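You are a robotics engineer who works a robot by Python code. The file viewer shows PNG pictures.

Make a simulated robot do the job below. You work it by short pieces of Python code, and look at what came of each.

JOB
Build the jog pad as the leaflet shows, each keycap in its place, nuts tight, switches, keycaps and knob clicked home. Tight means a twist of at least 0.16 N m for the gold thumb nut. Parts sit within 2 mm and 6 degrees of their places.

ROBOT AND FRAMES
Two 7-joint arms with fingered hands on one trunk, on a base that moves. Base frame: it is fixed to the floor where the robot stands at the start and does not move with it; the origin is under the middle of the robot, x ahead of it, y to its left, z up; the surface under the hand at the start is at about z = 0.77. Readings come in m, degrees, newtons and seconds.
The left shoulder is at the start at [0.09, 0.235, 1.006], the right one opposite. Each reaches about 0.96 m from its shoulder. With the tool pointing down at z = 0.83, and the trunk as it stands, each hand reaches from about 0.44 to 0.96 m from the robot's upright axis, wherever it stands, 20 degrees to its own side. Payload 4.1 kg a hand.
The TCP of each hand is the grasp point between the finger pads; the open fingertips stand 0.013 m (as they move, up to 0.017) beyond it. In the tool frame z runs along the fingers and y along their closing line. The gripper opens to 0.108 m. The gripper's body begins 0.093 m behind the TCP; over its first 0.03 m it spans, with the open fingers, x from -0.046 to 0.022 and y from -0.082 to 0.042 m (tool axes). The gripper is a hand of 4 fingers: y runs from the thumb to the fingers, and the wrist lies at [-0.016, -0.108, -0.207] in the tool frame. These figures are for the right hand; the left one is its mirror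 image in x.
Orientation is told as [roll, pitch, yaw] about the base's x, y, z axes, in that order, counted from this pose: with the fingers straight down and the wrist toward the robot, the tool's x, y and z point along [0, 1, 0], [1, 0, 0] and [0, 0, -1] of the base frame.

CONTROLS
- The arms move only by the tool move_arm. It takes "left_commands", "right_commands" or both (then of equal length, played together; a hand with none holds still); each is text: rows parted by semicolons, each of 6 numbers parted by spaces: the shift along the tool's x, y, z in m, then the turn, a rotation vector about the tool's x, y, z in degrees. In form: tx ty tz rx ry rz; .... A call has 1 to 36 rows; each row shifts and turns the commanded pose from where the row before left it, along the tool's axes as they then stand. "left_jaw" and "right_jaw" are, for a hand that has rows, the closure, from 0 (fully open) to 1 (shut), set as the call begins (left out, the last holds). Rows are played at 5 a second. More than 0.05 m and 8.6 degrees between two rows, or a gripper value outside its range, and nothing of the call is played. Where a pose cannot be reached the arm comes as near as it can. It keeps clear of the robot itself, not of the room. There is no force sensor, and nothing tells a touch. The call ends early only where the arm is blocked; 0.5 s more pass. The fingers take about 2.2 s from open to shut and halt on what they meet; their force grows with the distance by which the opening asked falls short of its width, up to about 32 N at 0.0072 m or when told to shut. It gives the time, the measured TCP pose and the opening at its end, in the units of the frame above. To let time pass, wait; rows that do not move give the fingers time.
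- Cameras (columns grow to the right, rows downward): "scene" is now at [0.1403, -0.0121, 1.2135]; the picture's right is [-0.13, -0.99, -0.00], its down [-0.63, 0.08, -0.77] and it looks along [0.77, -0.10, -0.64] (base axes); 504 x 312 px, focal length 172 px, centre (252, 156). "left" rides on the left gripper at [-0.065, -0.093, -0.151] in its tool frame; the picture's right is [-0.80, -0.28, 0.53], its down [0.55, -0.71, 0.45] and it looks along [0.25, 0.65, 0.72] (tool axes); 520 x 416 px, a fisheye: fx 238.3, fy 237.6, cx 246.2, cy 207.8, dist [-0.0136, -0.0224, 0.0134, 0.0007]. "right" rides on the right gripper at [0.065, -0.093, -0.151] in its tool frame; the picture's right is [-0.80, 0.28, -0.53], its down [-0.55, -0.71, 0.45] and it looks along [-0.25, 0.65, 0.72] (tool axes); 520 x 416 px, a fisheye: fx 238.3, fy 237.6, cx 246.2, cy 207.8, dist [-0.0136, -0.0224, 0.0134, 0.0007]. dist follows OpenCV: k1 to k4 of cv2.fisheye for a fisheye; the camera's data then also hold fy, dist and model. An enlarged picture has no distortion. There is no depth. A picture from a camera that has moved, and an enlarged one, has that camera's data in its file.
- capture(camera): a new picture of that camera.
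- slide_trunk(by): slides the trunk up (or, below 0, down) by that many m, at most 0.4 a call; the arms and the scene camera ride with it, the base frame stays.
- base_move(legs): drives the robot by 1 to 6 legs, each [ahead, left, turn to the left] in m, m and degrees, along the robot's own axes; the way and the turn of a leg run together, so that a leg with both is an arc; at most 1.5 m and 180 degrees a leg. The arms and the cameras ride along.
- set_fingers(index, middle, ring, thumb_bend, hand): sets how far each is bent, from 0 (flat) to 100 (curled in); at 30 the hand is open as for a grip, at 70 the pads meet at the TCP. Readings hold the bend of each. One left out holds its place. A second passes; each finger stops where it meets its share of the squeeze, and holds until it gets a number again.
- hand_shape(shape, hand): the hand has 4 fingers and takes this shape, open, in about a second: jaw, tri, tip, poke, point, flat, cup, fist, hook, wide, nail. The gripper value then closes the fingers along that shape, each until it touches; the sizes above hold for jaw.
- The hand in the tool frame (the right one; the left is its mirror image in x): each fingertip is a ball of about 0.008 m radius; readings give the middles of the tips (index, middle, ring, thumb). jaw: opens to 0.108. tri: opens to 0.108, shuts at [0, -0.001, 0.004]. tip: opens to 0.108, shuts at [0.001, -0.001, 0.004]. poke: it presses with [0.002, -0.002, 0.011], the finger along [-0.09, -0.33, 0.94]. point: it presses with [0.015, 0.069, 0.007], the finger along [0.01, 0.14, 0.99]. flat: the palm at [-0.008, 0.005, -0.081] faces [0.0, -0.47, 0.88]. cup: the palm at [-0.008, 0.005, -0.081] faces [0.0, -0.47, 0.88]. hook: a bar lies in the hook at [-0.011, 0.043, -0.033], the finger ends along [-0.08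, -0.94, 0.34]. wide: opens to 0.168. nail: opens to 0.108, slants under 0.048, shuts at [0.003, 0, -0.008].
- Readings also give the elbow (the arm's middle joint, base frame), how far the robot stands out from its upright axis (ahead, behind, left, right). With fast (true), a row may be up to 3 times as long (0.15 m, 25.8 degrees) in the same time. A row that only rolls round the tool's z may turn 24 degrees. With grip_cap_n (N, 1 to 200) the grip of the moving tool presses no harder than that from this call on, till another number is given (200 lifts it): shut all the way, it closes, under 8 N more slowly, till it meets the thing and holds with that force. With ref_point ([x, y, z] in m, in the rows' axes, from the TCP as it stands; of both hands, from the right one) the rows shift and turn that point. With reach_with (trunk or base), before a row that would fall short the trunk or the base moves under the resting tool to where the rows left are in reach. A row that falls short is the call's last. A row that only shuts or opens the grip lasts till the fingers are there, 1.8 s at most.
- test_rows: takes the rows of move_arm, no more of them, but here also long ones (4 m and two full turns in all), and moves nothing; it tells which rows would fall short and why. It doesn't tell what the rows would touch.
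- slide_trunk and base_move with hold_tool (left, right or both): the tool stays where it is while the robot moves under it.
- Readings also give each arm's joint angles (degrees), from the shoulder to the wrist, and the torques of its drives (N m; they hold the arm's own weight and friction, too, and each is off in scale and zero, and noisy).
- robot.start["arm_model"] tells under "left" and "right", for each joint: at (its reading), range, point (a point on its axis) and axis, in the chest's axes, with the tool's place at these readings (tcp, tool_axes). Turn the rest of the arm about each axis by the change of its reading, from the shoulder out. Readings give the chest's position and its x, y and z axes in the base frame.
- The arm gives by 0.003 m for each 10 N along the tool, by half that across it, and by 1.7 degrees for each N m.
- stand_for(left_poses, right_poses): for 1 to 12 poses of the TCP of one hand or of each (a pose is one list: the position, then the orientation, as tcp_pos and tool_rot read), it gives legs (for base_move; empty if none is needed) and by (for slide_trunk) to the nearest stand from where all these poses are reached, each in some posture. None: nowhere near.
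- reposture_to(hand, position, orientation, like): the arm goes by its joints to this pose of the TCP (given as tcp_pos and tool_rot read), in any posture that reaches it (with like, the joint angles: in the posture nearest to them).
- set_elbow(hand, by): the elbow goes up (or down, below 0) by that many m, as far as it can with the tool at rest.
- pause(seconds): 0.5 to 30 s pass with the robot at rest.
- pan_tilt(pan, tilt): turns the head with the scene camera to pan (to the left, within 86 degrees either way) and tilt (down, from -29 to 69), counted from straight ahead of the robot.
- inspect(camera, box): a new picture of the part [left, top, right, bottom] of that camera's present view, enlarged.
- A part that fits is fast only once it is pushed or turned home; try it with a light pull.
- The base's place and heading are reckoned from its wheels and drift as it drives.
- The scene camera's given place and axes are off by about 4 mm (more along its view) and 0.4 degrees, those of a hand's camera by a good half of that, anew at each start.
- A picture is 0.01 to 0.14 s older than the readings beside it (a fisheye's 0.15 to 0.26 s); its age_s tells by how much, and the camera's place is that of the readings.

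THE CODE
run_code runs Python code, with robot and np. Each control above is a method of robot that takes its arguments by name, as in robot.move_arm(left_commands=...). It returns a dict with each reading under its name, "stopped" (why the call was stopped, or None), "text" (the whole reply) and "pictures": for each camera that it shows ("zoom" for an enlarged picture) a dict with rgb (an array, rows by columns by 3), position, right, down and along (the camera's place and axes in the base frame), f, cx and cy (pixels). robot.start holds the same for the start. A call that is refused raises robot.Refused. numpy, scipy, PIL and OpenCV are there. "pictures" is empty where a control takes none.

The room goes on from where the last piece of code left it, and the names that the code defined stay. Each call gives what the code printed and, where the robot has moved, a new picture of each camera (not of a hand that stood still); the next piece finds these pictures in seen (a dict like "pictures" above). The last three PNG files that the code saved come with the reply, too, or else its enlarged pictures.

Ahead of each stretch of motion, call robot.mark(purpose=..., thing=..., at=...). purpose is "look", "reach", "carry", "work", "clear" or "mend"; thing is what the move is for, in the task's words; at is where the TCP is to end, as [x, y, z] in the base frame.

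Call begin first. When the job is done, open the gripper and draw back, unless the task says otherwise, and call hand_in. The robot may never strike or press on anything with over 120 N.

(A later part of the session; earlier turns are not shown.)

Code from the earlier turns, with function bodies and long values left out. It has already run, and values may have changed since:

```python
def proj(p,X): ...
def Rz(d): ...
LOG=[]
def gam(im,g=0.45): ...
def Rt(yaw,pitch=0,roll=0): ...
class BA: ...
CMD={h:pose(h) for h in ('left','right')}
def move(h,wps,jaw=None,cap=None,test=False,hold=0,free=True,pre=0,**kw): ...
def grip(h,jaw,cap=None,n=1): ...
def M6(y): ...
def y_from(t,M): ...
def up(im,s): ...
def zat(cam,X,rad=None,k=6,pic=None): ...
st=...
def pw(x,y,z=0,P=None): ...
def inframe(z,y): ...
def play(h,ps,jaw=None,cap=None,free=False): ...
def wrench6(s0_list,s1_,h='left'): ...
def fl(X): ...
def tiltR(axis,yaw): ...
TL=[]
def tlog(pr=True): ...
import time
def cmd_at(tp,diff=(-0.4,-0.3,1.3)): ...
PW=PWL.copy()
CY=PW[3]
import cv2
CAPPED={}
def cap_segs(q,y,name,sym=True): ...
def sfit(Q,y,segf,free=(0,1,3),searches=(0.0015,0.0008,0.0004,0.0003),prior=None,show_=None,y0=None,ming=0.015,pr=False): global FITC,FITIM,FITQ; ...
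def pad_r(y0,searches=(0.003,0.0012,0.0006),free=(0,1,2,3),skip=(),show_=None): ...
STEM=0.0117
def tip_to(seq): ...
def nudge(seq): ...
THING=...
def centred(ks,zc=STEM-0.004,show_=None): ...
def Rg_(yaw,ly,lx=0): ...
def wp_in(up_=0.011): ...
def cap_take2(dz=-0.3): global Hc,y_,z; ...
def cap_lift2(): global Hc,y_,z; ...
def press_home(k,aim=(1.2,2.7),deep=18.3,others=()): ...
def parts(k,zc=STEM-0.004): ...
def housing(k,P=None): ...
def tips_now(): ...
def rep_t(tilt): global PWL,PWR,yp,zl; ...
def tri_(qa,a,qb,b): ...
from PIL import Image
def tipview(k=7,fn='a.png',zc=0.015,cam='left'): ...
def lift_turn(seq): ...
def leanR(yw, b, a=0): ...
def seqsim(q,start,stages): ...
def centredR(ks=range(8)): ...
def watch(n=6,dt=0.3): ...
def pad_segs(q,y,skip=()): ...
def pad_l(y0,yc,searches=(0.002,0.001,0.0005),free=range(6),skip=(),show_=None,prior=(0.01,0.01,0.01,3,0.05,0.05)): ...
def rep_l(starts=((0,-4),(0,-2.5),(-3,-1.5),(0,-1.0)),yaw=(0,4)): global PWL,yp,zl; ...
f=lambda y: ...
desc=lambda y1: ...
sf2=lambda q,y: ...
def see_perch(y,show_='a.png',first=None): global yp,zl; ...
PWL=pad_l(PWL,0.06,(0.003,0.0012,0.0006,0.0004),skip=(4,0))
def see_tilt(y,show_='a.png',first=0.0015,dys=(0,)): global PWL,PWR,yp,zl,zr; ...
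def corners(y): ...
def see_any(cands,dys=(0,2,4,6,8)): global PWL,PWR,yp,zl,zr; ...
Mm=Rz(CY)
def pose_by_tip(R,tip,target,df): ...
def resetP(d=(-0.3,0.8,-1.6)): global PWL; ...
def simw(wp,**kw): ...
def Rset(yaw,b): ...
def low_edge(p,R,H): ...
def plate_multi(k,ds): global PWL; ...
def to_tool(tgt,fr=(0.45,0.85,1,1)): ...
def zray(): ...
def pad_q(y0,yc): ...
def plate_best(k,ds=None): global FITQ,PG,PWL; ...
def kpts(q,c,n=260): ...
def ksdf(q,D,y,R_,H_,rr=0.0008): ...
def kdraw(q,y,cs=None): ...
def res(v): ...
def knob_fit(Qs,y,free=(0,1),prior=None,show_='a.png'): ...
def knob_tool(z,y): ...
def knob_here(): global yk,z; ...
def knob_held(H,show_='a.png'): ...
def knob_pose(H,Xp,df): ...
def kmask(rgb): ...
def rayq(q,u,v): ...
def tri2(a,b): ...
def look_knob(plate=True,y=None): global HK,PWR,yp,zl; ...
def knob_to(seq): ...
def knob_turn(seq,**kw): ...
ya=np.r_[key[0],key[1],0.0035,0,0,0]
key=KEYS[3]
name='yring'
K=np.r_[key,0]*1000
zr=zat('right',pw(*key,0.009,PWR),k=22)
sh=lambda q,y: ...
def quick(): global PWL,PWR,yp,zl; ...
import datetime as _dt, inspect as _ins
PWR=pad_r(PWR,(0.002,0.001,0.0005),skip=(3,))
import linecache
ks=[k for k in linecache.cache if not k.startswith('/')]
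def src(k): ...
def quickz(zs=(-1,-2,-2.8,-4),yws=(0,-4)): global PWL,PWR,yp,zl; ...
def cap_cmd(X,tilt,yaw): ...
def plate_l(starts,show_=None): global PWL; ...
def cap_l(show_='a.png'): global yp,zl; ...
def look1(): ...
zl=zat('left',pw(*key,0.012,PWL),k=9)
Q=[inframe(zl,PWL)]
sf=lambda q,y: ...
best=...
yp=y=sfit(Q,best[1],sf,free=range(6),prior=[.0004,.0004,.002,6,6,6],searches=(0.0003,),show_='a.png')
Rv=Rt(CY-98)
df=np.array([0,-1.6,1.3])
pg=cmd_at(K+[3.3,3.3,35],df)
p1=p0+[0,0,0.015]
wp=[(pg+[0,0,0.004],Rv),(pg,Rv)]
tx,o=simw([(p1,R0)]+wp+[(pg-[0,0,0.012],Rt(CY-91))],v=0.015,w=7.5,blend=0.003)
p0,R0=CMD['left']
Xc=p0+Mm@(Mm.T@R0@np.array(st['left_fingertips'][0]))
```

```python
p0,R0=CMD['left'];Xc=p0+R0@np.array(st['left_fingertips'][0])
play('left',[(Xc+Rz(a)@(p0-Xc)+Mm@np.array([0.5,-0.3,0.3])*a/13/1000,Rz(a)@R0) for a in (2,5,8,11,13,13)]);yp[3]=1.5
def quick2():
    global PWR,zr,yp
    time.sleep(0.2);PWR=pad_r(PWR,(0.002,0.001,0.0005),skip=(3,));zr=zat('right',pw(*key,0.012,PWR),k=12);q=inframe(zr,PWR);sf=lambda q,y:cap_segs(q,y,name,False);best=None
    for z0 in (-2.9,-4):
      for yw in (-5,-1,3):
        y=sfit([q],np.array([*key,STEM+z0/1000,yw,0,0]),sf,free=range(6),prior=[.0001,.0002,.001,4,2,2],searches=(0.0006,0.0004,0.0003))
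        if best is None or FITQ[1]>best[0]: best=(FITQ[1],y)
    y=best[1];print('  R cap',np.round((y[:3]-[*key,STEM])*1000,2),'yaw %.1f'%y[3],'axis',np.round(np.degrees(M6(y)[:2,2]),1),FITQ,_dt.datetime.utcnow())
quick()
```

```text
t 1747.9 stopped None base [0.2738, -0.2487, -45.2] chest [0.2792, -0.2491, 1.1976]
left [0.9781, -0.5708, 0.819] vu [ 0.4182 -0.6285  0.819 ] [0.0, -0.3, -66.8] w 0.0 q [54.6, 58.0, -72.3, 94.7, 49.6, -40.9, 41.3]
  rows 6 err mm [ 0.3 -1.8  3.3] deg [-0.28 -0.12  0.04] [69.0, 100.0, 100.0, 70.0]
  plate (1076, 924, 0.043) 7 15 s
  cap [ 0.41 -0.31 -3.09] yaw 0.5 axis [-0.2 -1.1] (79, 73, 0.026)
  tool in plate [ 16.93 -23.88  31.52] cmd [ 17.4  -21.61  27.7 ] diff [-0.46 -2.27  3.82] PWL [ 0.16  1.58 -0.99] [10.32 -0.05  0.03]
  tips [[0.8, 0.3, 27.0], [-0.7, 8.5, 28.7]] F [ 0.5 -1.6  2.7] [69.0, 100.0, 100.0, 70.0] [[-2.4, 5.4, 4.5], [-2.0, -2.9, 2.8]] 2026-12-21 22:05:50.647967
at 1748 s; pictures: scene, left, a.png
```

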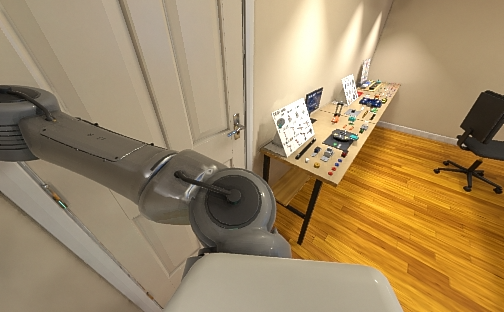

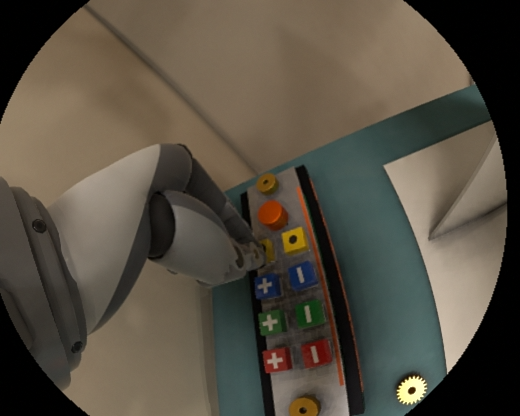

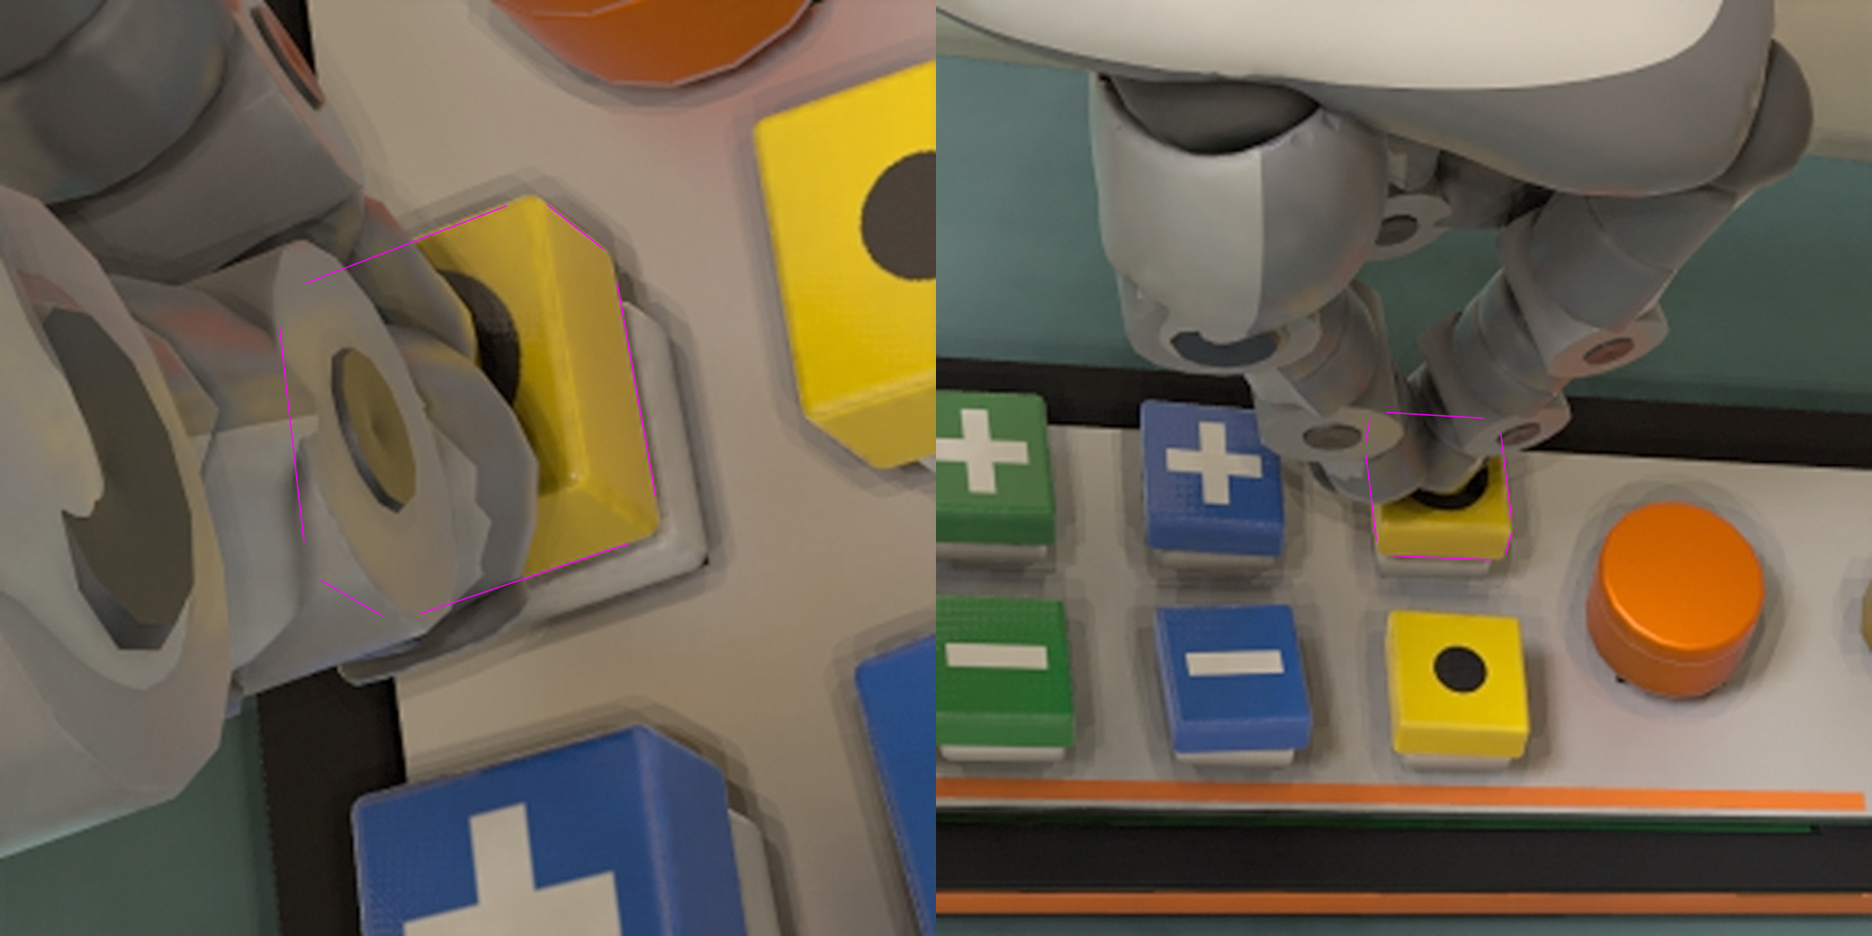

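```python
nudge([(-0.05,0.35,-1.1),(-0.1,0.7,-2.2)]);yp[3]=3;quick()
```

```text
t 1748.8 stopped None base [0.2738, -0.2487, -45.2] chest [0.2788, -0.249, 1.1977]
left [0.978, -0.5707, 0.8188] vu [ 0.4181 -0.6284  0.8188] [0.1, -0.5, -67.0] w 0.0 q [54.4, 58.0, -72.2, 94.7, 49.3, -40.7, 41.4]
  rows 2 err mm [ 0.4 -2.3  5.3] deg [-0.42 -0.29 -0.16] [69.0, 100.0, 100.0, 70.0]
  plate (1076, 992, 0.044) 6 11 s
  cap [ 0.32 -0.19 -3.03] yaw 0.6 axis [-0.5 -1. ] (76, 71, 0.022)
  tool in plate [ 16.82 -23.71  31.35] cmd [ 17.3  -20.91  25.5 ] diff [-0.47 -2.8   5.85] PWL [-0.82  1.1  -1.29] [10.35  0.07 -0.04]
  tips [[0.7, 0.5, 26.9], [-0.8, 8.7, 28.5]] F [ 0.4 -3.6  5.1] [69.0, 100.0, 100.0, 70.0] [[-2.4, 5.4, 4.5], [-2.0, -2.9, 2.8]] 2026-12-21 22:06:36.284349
at 1749 s; pictures: scene, a.png
```

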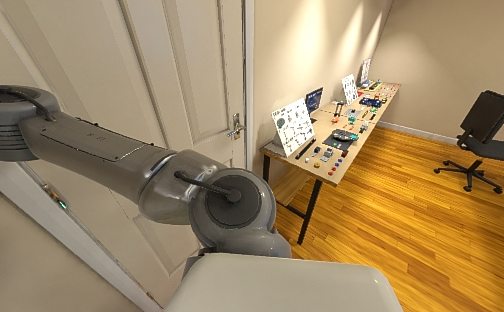

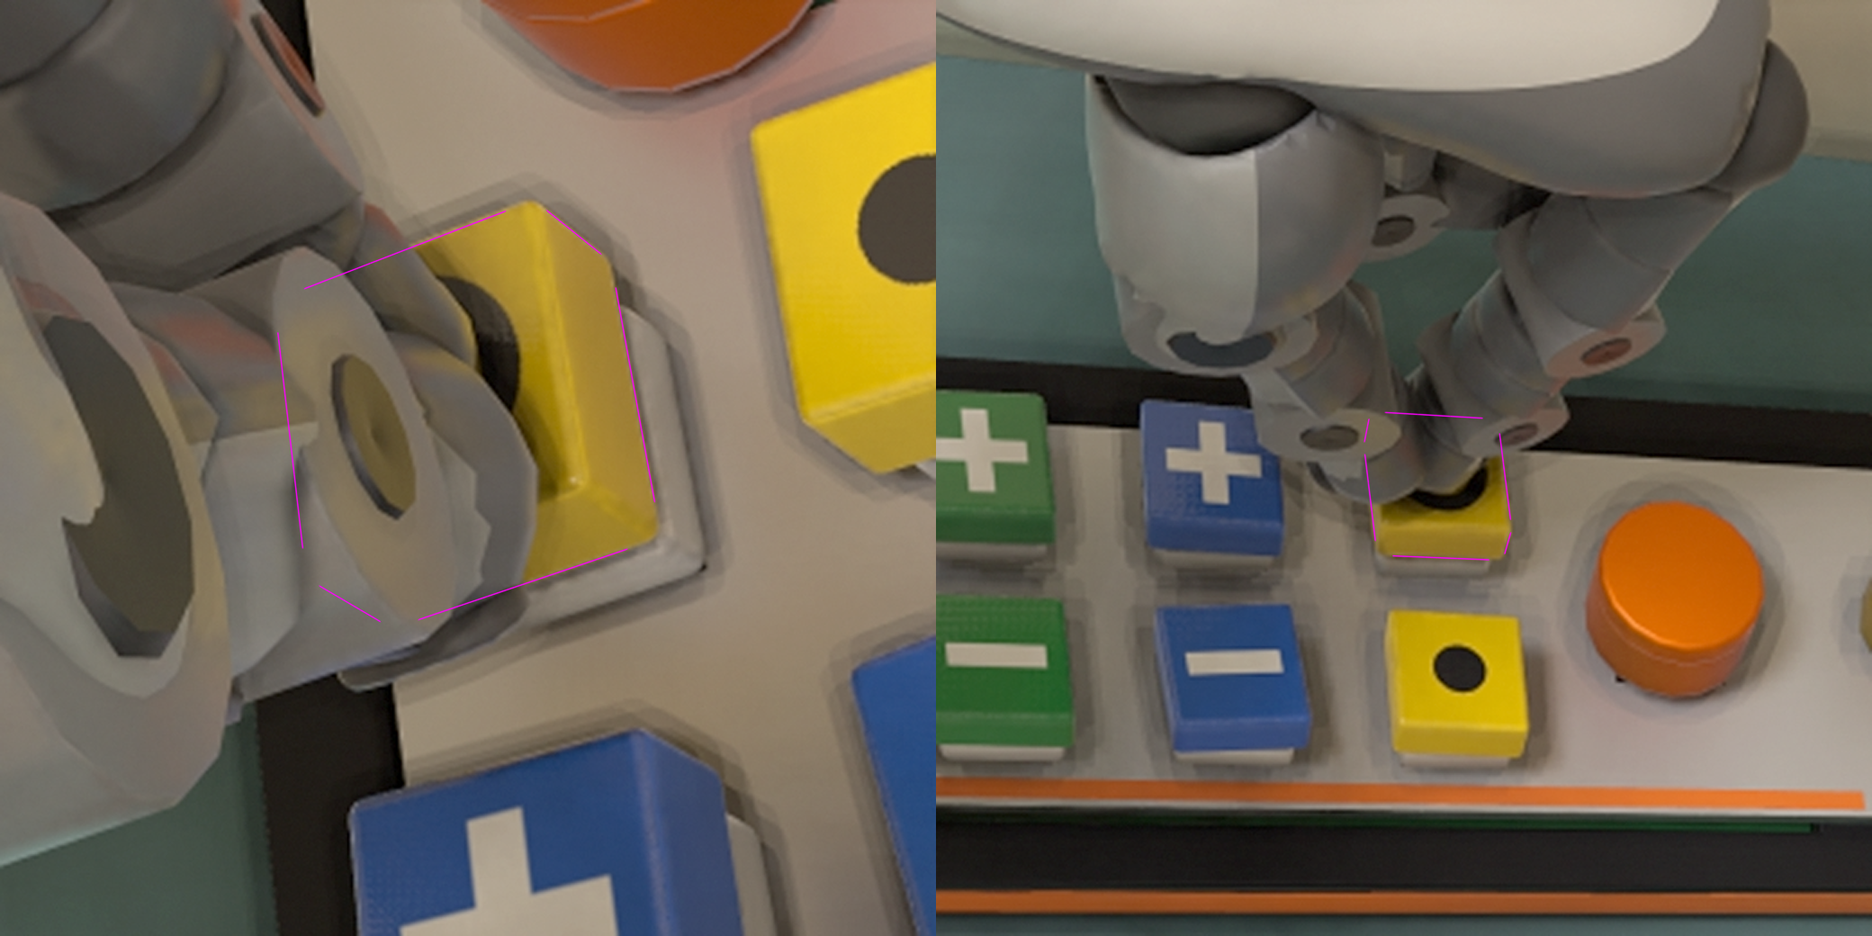

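```python
nudge([(0,0.2,-1.2),(0,0.4,-2.4)]);yp[3]=3;quick()
```

```text
t 1749.7 stopped None base [0.2738, -0.2487, -45.2] chest [0.2796, -0.2489, 1.197]
left [0.9763, -0.57, 0.8176] vu [ 0.4165 -0.6275  0.8176] [0.0, -0.6, -67.0] w 0.0 q [54.2, 58.0, -72.2, 94.6, 49.1, -40.5, 41.4]
  rows 2 err mm [-1.3 -2.   6.5] deg [-0.55 -0.24 -0.16] [69.0, 100.0, 100.0, 70.0]
  plate (1073, 980, 0.045) 6 11 s
  cap [-0.   -0.09 -4.09] yaw 0.3 axis [-1.4 -1.7] (75, 71, 0.024)
  tool in plate [ 16.35 -23.66  30.23] cmd [ 17.3  -20.51  23.1 ] diff [-0.94 -3.15  7.13] PWL [-0.45  1.33 -0.08] [10.28 -0.01 -0.03]
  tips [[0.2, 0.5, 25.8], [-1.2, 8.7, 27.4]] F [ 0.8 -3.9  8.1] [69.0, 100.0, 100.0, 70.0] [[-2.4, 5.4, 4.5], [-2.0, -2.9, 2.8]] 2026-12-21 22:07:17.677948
at 1750 s; pictures: scene, a.png
```

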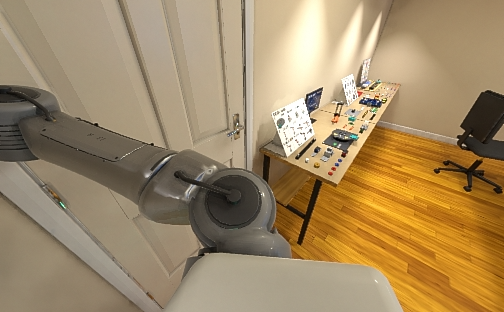

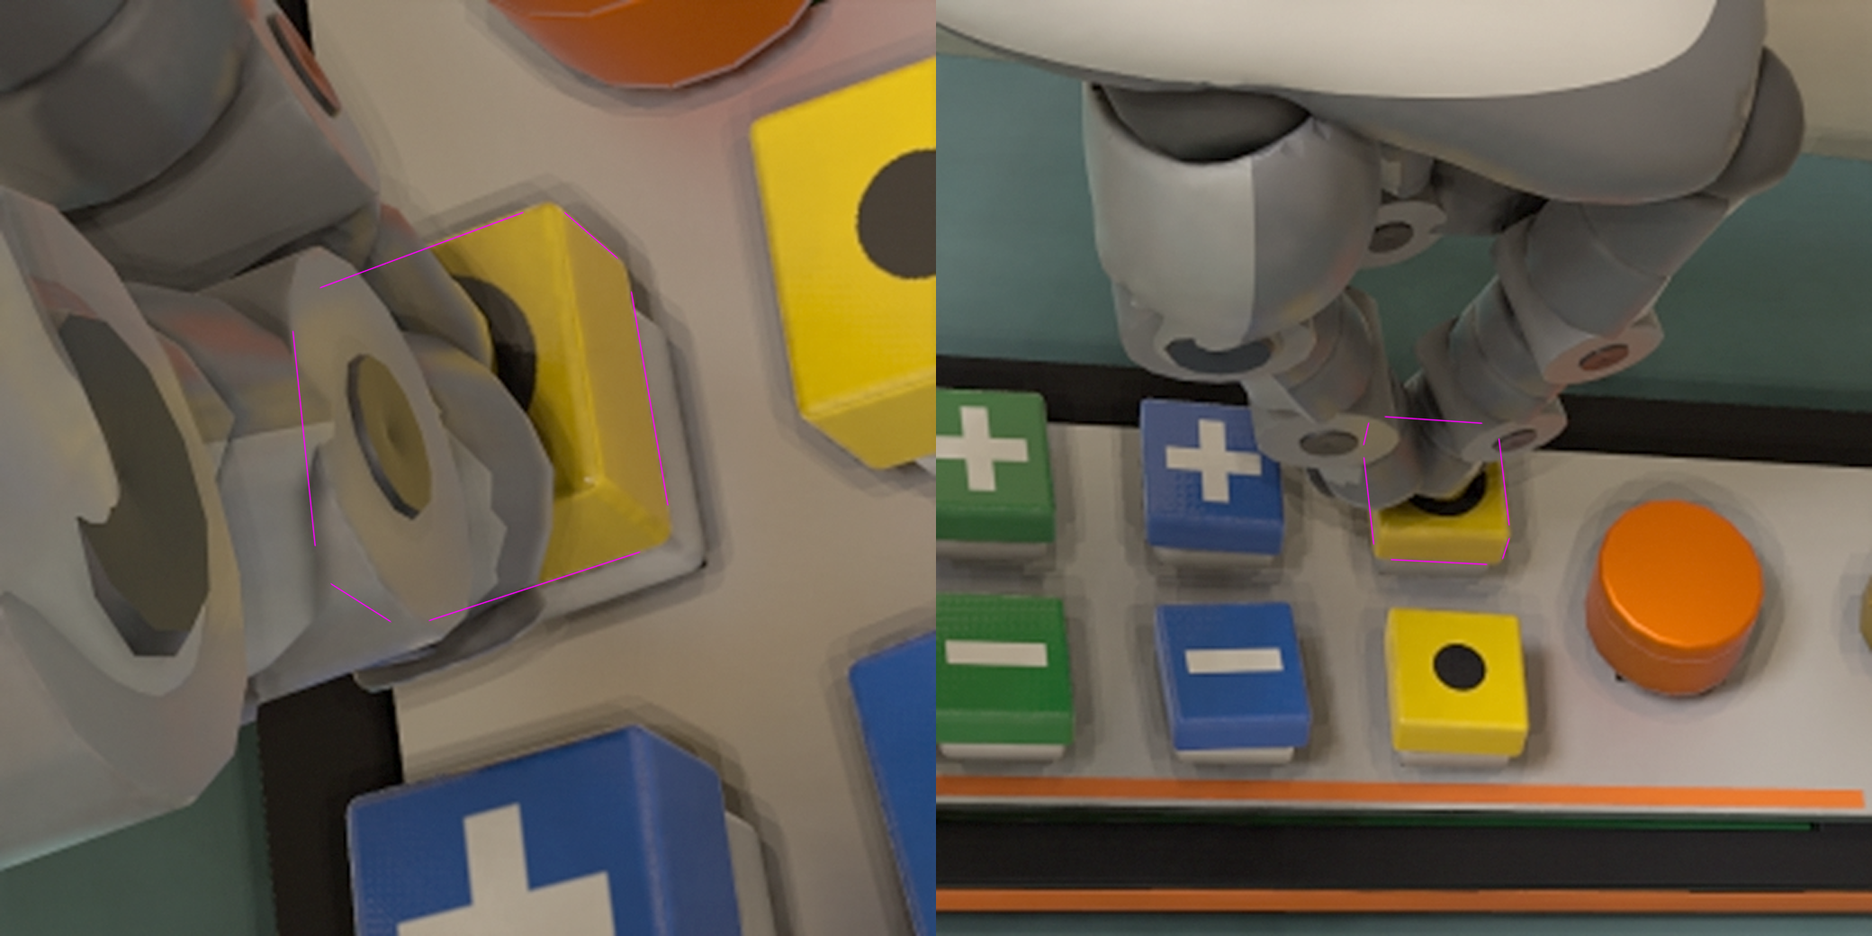

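```python
nudge([(0,0.2,-1.2),(0,0.4,-2.4),(0,0.4,-2.4),(0,0.1,0),(0,-0.5,3),(0,-1.0,6),(0,-1.2,9),(0,-1.2,12)])
time.sleep(0.3); plate_best(3); PWR=pad_r(PWR,(0.002,0.001,0.0005),skip=(3,)); CAPPED[3]='yring'; centred([3]); centredR([2,6,7])
p0,R0=CMD['left'];My=Mm[:,1];Mx=Mm[:,0]
for d,yw in (((-0.01,0.06,0.10),0),((-0.02,0.08,0.12),0),((0,0.03,0.10),0)):
    print(d,simw([(p0+[0,0,0.035],R0),(p0+Mm@np.array(d),R0)],v=0.03,w=6,blend=0.02)[0])
```

```text
t 1751.8 stopped None base [0.2738, -0.2487, -45.2] chest [0.2807, -0.2502, 1.1971]
left [0.9778, -0.5705, 0.8223] vu [ 0.4179 -0.6282  0.8223] [0.2, -0.1, -66.9] w 0.0 q [54.8, 58.3, -72.1, 95.3, 50.0, -41.6, 41.2]
  rows 8 err mm [ 0.  -1.3 -0.8] deg [-0.01 -0.22 -0.06] [69.0, 100.0, 100.0, 70.0]
  plate (1094, 953, 0.041) 6 9 s
3 yring [ 0.01 -0.03] yaw 0.5 (64, 52) | [0.04 0.05] yaw 0.0 (62, 57)
2 bluep [0.03 0.  ] yaw -2.0 (96, 86, 0.047)
6 bluem [0.01 0.05] yaw 3.7 (90, 85, 0.055)
7 ydot [0.02 0.04] yaw -1.9 (80, 78, 0.033)
(-0.01, 0.06, 0.1) rows 7 worst (0.031, 'back', 2, 0) end [ 58  72 -69 113  57 -48  43]
(-0.02, 0.08, 0.12) rows 8 worst (0.031, 'back', 2, 0) end [ 58  76 -68 118  58 -49  45]
(0, 0.03, 0.1) rows 6 worst (0.031, 'back', 2, 0) end [ 61  68 -70 107  59 -48  41]
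at 1752 s; pictures: scene, left, 11307_zoom.png, 11309_zoom.png, 11311_zoom.png
```

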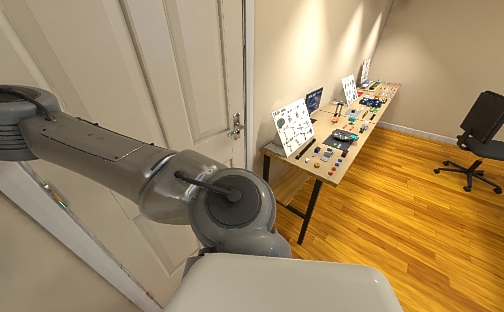

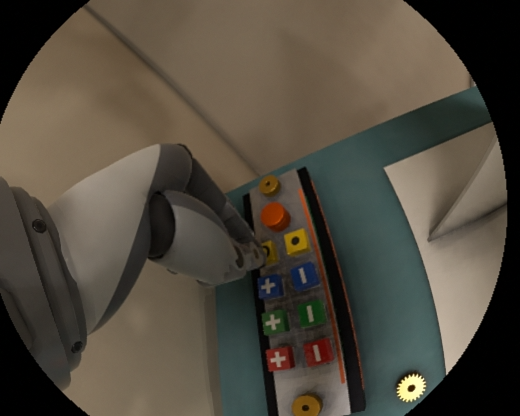

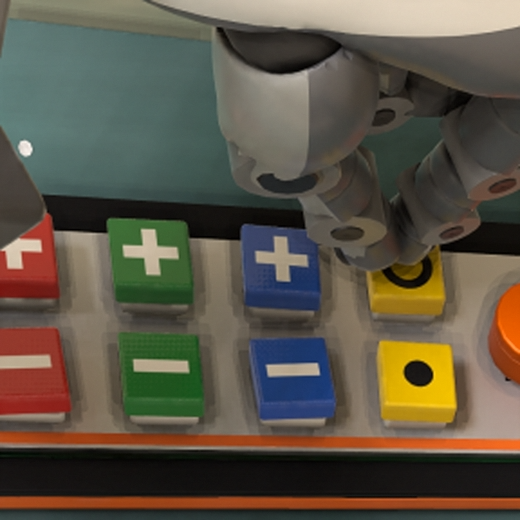

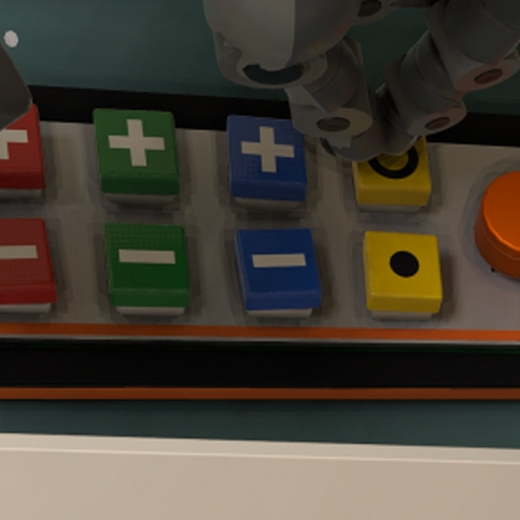

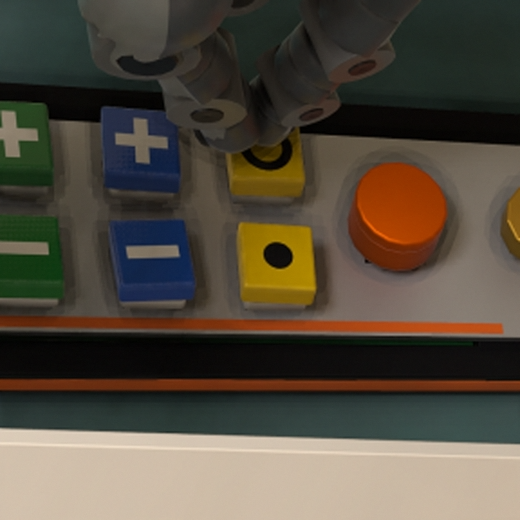

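```python
p0,R0=CMD['left'];pe=p0+Mm@np.array((-0.01,0.06,0.11))
robot.mark(purpose='clear',thing='jog pad',at=fl(pe))
play('left',[(p0+[0,0,0.008],R0),(p0+[0,0,0.02],R0)])
move('left',[(p0+[0,0,0.045],R0),(pe,R0)],v=0.02,w=6,blend=0.02,free=False,jaw=0.1,hold=2)
time.sleep(0.4);print({k:st[k] for k in st if 'open' in k or 'bend' in k})
PWR=pad_r(PWR,(0.002,0.001,0.0005));print(FITQ);centredR()
z=zat('right',pw(0,0,0.008,PWR),k=3.2);Image.fromarray(up(gam(z['rgb'],0.8),2)).save('a.png')
z2=zat('left',pw(0,0,0.008,PWL),k=2.6);Image.fromarray(up(gam(z2['rgb'],0.8),2)).save('b.png')
```

```text
t 1752.7 stopped None base [0.2738, -0.2487, -45.2] chest [0.2806, -0.25, 1.1971]
left [0.9771, -0.569, 0.8442] vu [ 0.4174 -0.6266  0.8442] [0.2, -0.2, -66.9] w 0.0 q [56.2, 59.6, -71.5, 97.1, 51.6, -43.2, 41.0]
  rows 2 err mm [-0.7  0.2  1.1] deg [-0.11 -0.26 -0.06] [69.0, 100.0, 100.0, 70.0]
t 1754.8 stopped None base [0.2738, -0.2487, -45.2] chest [0.2799, -0.2503, 1.1959]
left [0.957, -0.5135, 0.9344] vu [ 0.4048 -0.5689  0.9344] [0.2, -0.2, -66.9] w 0.0991 q [59.1, 73.1, -68.8, 113.4, 57.4, -48.1, 43.3]
  rows 10 err mm [-0.3 -1.6  1.3] deg [-0.11 -0.26 -0.06] [33.0, 93.0, 95.0, 33.0]
{'left_bend': [33.0, 93.0, 95.0, 33.0], 'right_bend': [43.0, 44.0, 43.0, 44.0]}
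(1630, 1436, 0.06)
0 redp [0.1  0.04] yaw 1.4 (96, 96, 0.032)
1 greenp [ 0.04 -0.03] yaw 0.9 (96, 96, 0.036)
2 bluep [-0.01 -0.05] yaw -2.2 (96, 94, 0.047)
3 yring [-0.01 -0.05] yaw 0.4 (96, 94, 0.041)
4 redm [0.   0.04] yaw 3.9 (90, 90, 0.03)
5 greenm [-0.04  0.03] yaw -0.2 (90, 90, 0.032)
6 bluem [-0.05 -0.  ] yaw 3.6 (90, 86, 0.042)
7 ydot [-0.09 -0.06] yaw -2.0 (80, 79, 0.029)
at 1755 s; pictures: scene, left, a.png, b.png
```

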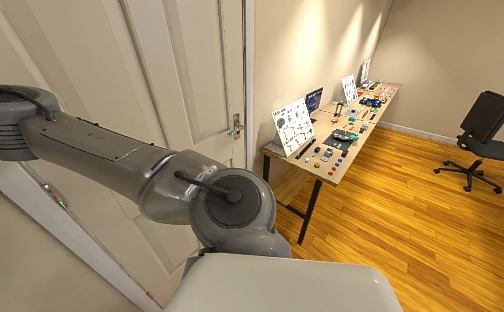

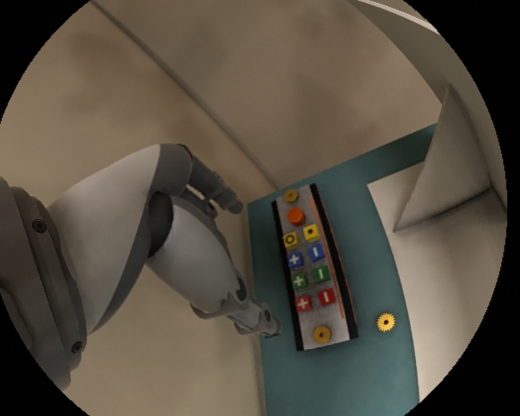

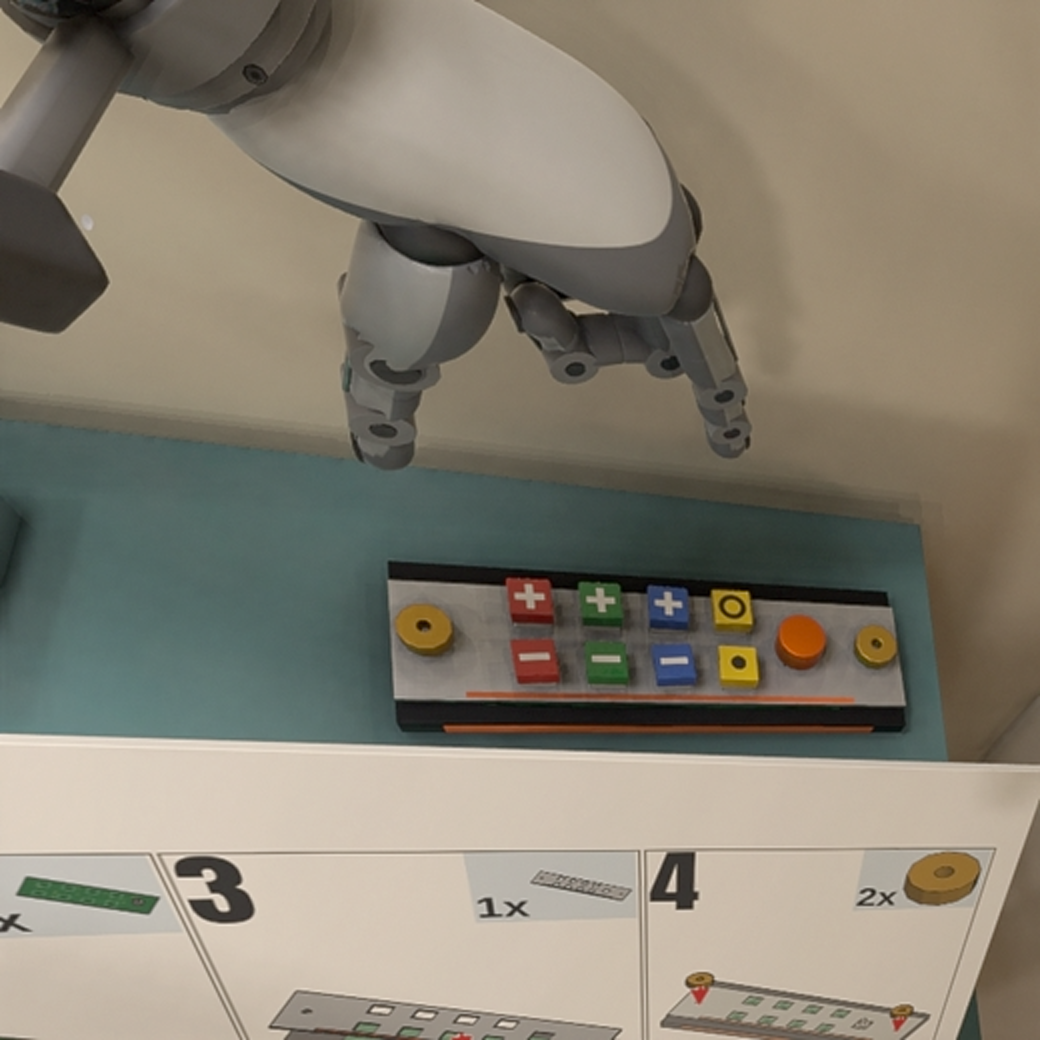

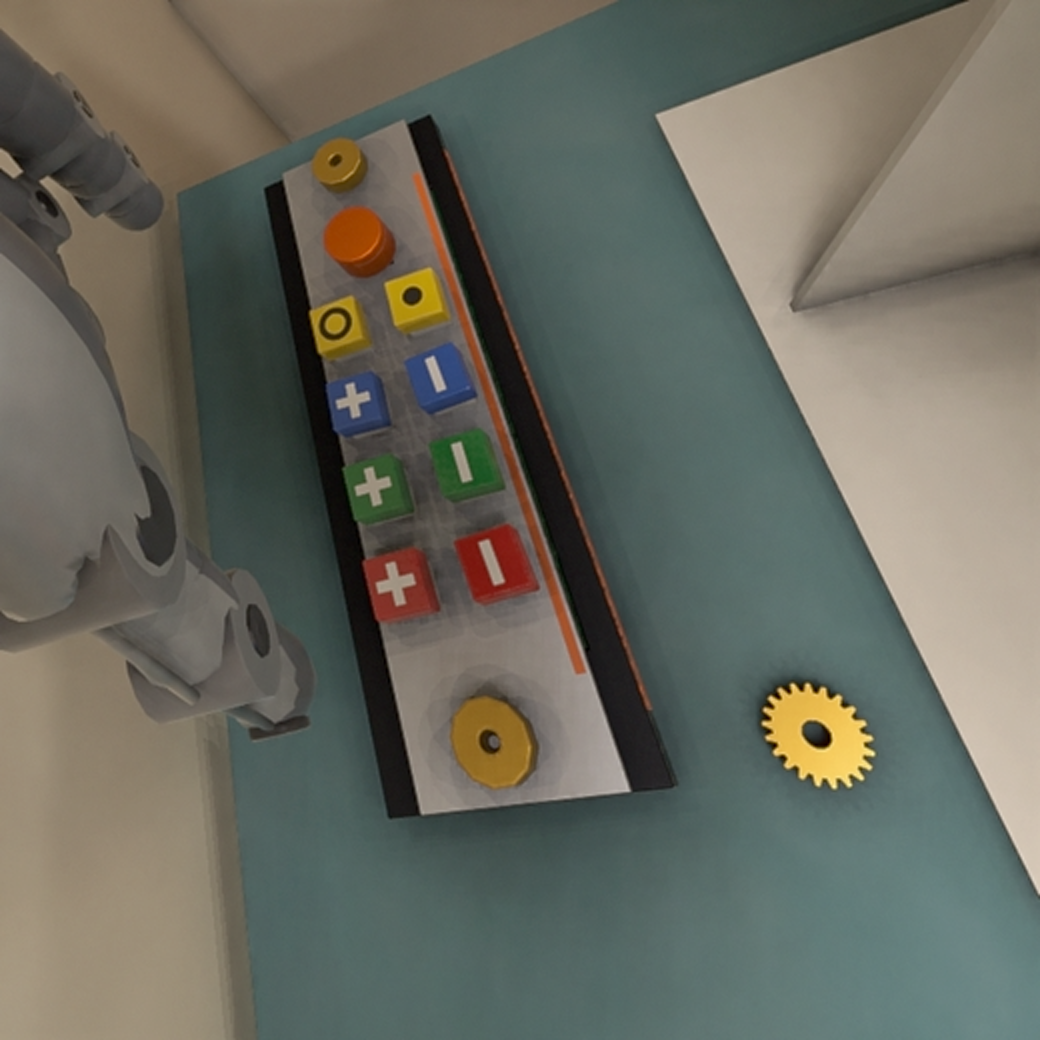

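```python
zk=zat('right',pw(0,-0.0621,0.012,PWR),k=12);q=inframe(zk,PWR);im=up(gam(zk['rgb'],0.8),2)
try:
    print(np.round(np.array(ya)[:3]*1000,2),np.round(np.array(ya)[3:],1))
except Exception as e: print(e)
for zz,r in ((0.0195,0.011),(0.0032,0.011)):
    P=np.array([[r*np.cos(a),-0.0621+r*np.sin(a),zz] for a in np.linspace(0,2*np.pi,36)])
    for c in proj(q,P)*2: cv2.circle(im,(int(c[0]),int(c[1])),2,(0,255,255),-1)
Image.fromarray(im).save('a.png')
```

```text
[  0.  -62.1   3.5] [0. 0. 0.]
at 1755 s; pictures: a.png
```

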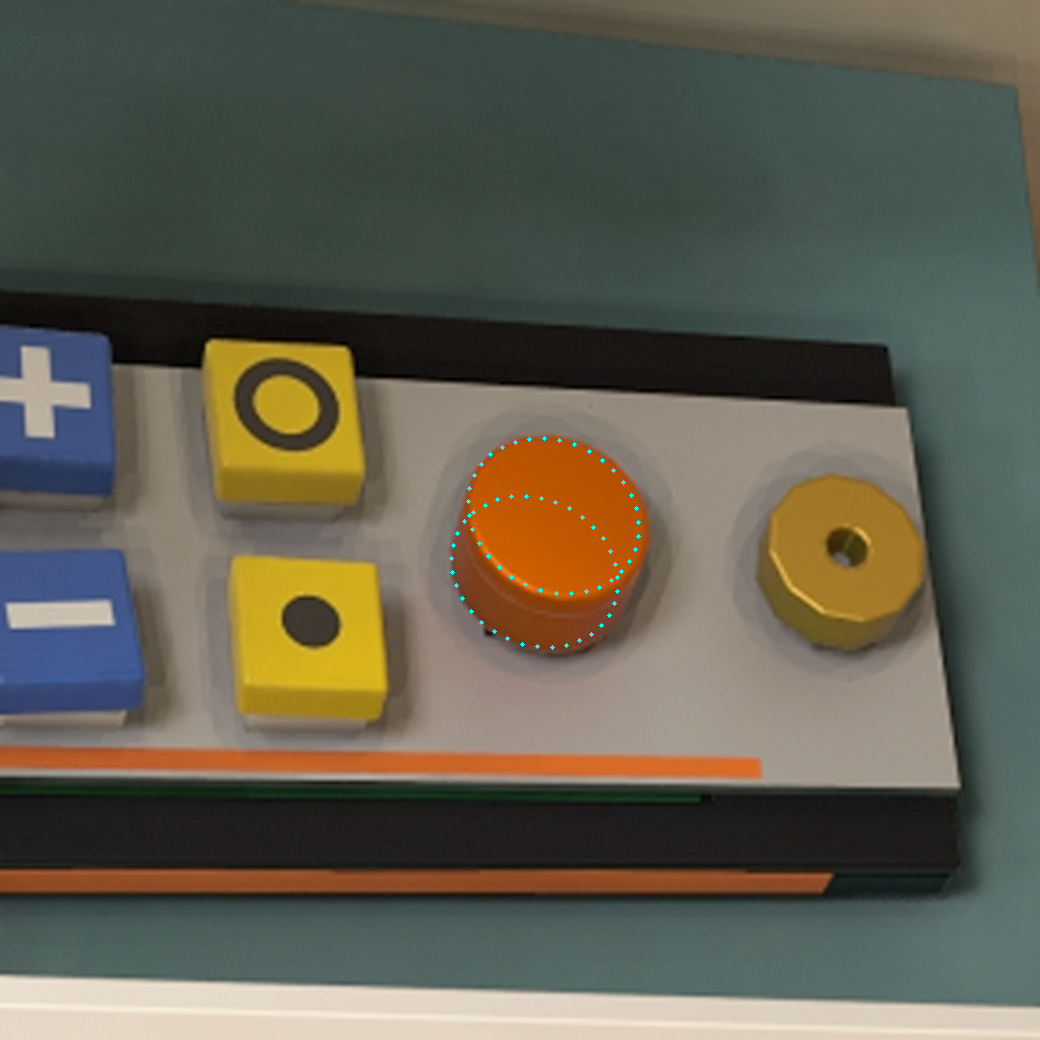

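```python
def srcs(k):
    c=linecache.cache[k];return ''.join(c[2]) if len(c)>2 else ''
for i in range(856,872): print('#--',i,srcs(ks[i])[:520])
for t in TL[-45:]:
    if t['yp'][1]<-0.05: print(np.round(t['yp'][:3]*1000,2),np.round(np.degrees(M6(t['yp'])[:2,2]),1),'tool',np.round(t['tp']*1000,1),'yaw %.0f'%np.degrees(np.arctan2(t['Rp'][1,1],t['Rp'][0,1])))
try: look_knob(y=ya.copy())
except Exception as e: print('err',e)
```

```text
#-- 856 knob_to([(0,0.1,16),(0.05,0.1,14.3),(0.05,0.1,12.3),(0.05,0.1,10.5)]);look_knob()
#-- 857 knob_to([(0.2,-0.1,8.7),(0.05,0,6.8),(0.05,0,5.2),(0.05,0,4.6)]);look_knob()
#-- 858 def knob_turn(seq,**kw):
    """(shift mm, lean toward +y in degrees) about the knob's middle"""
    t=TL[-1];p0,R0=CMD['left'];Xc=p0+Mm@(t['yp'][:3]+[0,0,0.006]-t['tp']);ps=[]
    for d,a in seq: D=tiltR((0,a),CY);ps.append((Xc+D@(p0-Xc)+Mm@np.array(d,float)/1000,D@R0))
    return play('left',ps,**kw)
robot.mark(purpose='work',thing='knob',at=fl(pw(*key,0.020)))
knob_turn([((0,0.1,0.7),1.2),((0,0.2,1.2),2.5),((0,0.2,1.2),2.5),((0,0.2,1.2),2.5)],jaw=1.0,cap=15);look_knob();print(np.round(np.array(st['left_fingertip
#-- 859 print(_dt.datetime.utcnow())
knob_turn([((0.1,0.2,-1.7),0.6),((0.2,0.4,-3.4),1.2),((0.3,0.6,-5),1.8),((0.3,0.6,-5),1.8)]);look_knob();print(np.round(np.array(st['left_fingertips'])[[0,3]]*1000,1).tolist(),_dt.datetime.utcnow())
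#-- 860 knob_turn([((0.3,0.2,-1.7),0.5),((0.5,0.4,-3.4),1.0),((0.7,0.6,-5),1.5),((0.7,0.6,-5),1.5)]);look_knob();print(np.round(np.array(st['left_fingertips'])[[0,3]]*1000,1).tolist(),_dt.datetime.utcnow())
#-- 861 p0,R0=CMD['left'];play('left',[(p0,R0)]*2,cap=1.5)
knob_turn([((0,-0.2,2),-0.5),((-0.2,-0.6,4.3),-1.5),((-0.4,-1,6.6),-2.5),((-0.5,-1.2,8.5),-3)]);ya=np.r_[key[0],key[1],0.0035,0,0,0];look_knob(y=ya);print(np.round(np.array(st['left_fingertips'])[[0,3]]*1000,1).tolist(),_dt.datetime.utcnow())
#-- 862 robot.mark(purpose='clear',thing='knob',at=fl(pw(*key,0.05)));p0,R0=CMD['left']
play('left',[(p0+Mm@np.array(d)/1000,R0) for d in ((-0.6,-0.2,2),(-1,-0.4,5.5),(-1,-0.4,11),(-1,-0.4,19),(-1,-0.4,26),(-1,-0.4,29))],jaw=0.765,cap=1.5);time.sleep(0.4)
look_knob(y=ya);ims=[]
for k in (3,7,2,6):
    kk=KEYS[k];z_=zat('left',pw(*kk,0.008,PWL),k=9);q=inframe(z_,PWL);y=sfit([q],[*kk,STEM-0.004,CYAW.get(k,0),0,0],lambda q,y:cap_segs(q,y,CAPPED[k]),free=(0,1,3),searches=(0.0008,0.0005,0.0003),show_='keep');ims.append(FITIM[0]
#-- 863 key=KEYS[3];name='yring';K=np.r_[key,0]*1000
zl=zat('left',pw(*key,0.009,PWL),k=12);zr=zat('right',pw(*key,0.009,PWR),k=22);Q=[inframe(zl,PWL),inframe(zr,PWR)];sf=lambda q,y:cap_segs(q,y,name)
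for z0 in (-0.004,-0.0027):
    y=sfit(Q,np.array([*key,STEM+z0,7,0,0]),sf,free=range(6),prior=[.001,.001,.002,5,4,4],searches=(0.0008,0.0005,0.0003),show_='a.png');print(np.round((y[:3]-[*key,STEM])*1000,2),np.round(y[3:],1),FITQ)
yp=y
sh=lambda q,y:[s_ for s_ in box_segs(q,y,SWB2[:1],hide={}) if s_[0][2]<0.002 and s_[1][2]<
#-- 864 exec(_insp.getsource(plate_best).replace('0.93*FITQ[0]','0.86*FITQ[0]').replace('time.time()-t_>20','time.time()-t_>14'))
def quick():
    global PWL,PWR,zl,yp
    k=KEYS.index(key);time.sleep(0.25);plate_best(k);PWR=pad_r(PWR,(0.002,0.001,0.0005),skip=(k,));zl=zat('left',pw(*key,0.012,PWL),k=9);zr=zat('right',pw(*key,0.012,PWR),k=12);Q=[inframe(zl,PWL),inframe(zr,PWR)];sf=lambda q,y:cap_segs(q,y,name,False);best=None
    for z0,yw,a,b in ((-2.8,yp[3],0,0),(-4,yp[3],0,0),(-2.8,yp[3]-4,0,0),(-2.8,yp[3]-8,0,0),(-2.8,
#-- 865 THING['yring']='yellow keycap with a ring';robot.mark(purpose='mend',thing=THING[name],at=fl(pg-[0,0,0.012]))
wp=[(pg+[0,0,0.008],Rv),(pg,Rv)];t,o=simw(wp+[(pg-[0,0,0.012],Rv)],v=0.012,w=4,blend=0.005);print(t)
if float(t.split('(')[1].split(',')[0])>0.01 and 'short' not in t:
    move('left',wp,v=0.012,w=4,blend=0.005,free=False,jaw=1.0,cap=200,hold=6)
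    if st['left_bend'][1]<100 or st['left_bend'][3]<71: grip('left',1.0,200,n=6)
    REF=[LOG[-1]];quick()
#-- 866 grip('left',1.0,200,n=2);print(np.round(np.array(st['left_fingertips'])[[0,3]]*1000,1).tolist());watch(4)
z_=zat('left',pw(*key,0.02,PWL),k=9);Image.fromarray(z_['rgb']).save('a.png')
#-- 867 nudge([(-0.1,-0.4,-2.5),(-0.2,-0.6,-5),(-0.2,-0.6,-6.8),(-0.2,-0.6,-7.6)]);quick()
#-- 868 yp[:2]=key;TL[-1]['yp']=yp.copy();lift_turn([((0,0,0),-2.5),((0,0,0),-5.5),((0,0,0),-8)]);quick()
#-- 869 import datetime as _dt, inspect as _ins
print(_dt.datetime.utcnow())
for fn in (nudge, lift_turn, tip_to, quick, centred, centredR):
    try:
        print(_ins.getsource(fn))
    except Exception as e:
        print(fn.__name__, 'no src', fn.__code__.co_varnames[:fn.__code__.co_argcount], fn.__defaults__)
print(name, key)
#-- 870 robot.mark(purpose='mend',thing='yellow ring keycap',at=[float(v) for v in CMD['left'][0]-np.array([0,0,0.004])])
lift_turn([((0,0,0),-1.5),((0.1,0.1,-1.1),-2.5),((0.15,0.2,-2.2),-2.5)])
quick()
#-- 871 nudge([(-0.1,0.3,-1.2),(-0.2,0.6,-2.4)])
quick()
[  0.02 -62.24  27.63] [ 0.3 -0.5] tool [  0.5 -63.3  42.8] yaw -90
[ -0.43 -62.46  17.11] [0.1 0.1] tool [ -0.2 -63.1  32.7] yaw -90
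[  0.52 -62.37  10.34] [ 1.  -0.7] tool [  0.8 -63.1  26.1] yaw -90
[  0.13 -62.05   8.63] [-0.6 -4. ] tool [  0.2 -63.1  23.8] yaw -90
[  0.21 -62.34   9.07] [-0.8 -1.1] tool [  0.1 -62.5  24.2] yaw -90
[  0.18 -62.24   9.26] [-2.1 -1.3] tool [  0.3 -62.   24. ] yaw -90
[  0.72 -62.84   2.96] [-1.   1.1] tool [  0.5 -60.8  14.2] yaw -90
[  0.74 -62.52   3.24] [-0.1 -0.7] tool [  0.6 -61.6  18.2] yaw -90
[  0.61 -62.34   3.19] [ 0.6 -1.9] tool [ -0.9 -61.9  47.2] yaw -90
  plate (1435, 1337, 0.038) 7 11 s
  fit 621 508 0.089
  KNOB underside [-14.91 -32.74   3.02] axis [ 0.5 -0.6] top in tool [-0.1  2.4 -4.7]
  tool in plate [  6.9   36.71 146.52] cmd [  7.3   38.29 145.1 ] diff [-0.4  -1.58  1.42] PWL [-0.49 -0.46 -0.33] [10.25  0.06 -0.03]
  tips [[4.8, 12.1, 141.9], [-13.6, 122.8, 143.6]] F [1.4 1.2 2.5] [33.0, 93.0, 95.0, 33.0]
at 1755 s; pictures: a.png
```

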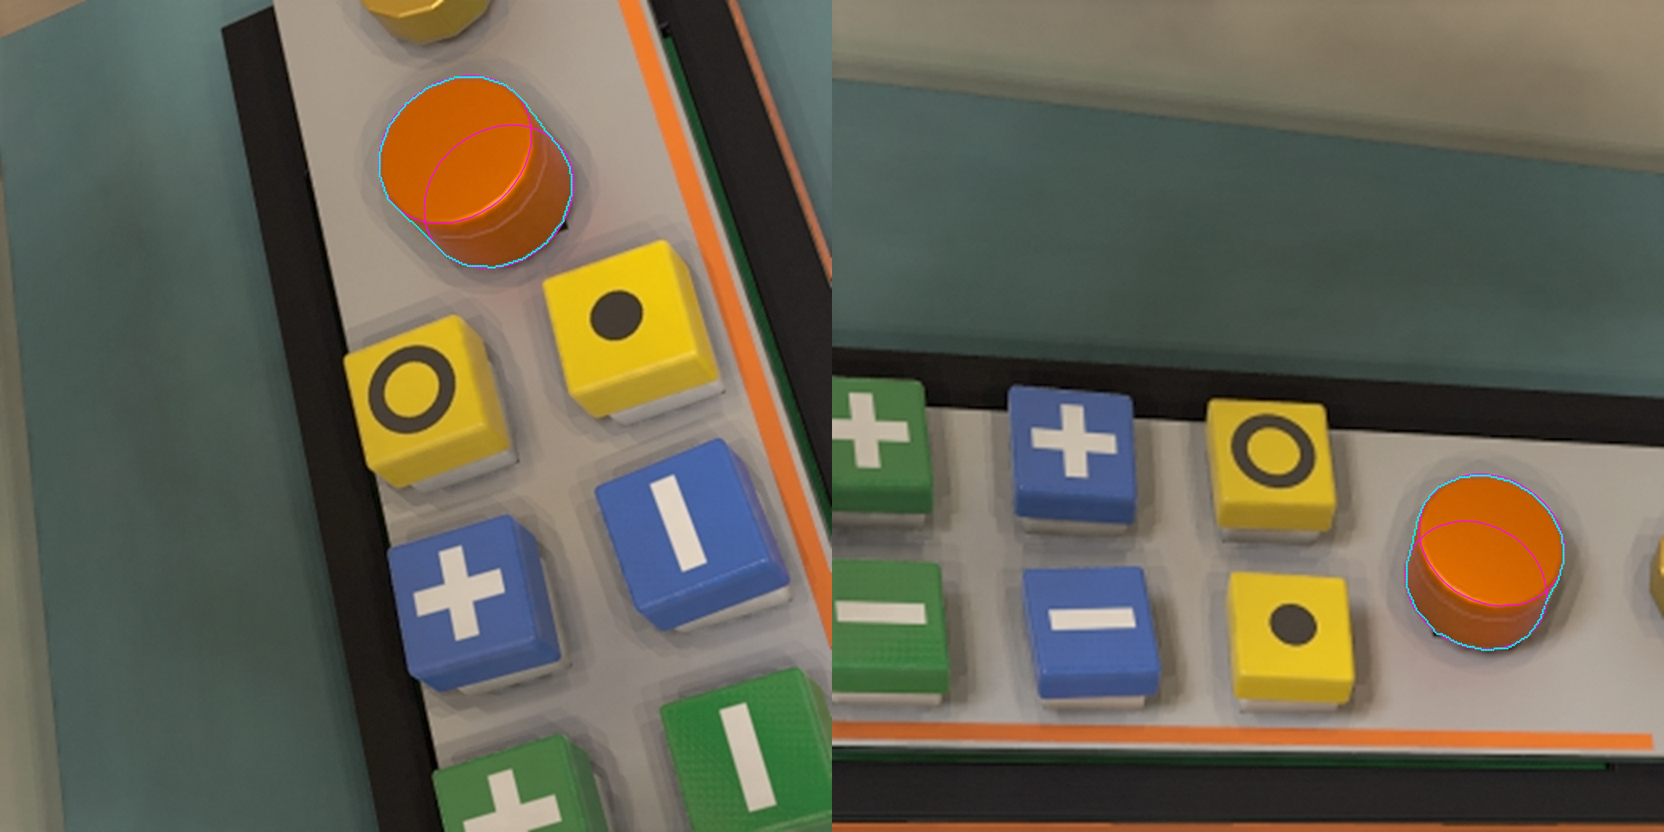

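```python
key=(0.0001,-0.0627);K=np.r_[key,0]*1000;name='knob'
Rk=Rg_(-25,1,-2);df=np.array([0.4,-0.5,2.0]);pg=cmd_at(K+[0.2,-0.6,17.8],df);p0,R0=CMD['left']
wp=[(pg+[0,0,0.035],Rk),(pg+[0,0,0.012],Rk),(pg,Rk)];tx,o=simw(wp,v=0.02,w=5,blend=0.008);print(tx)
if float(tx.split('worst (')[1].split(',')[0])>0.012 and 'short' not in tx:
    robot.mark(purpose='mend',thing='knob',at=fl(pg))
    move('left',wp[:2],v=0.022,w=6,blend=0.01,free=False,jaw=0.69,cap=1.5)
    play('left',[(pg+[0,0,d/1000],Rk) for d in (7,3,0.5,0)]);REF=[LOG[-1]]
    play('left',[(pg,Rk)]*8,jaw=1.0,cap=1.5);print(st['left_bend'],np.round(np.array(st['left_fingertips'])[[0,3]]*1000,1).tolist())
    play('left',[(pg+[0,0,d/1000],Rk) for d in (1.2,2.6,3.8)]);time.sleep(0.4)
    plate_l(((-1.5,0,-1),(-3,0,-1)))
    zl=zat('left',pw(*key,0.012,PWL),k=8);q=inframe(zl,PWL);im=up(gam(zl['rgb'],0.8),2)
    for zz,r in ((0.0193,0.0115),(0.0031,0.0115)):
        P=np.array([[key[0]+r*np.cos(a),key[1]+r*np.sin(a),zz] for a in np.linspace(0,2*np.pi,48)])
        for c in proj(q,P)*2: cv2.circle(im,(int(c[0]),int(c[1])),2,(0,255,255),-1)
    Image.fromarray(im).save('a.png');tlog();print(np.round(tips_now(),1).tolist(),np.round(wrench6(REF,st)[0][:3],1))
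```

```text
rows 15 worst (-0.008, 'leaf', 0, 11) end [ 56  41 -72  88  28 -78  97]
at 1755 s; pictures: none, as the robot has not moved
```

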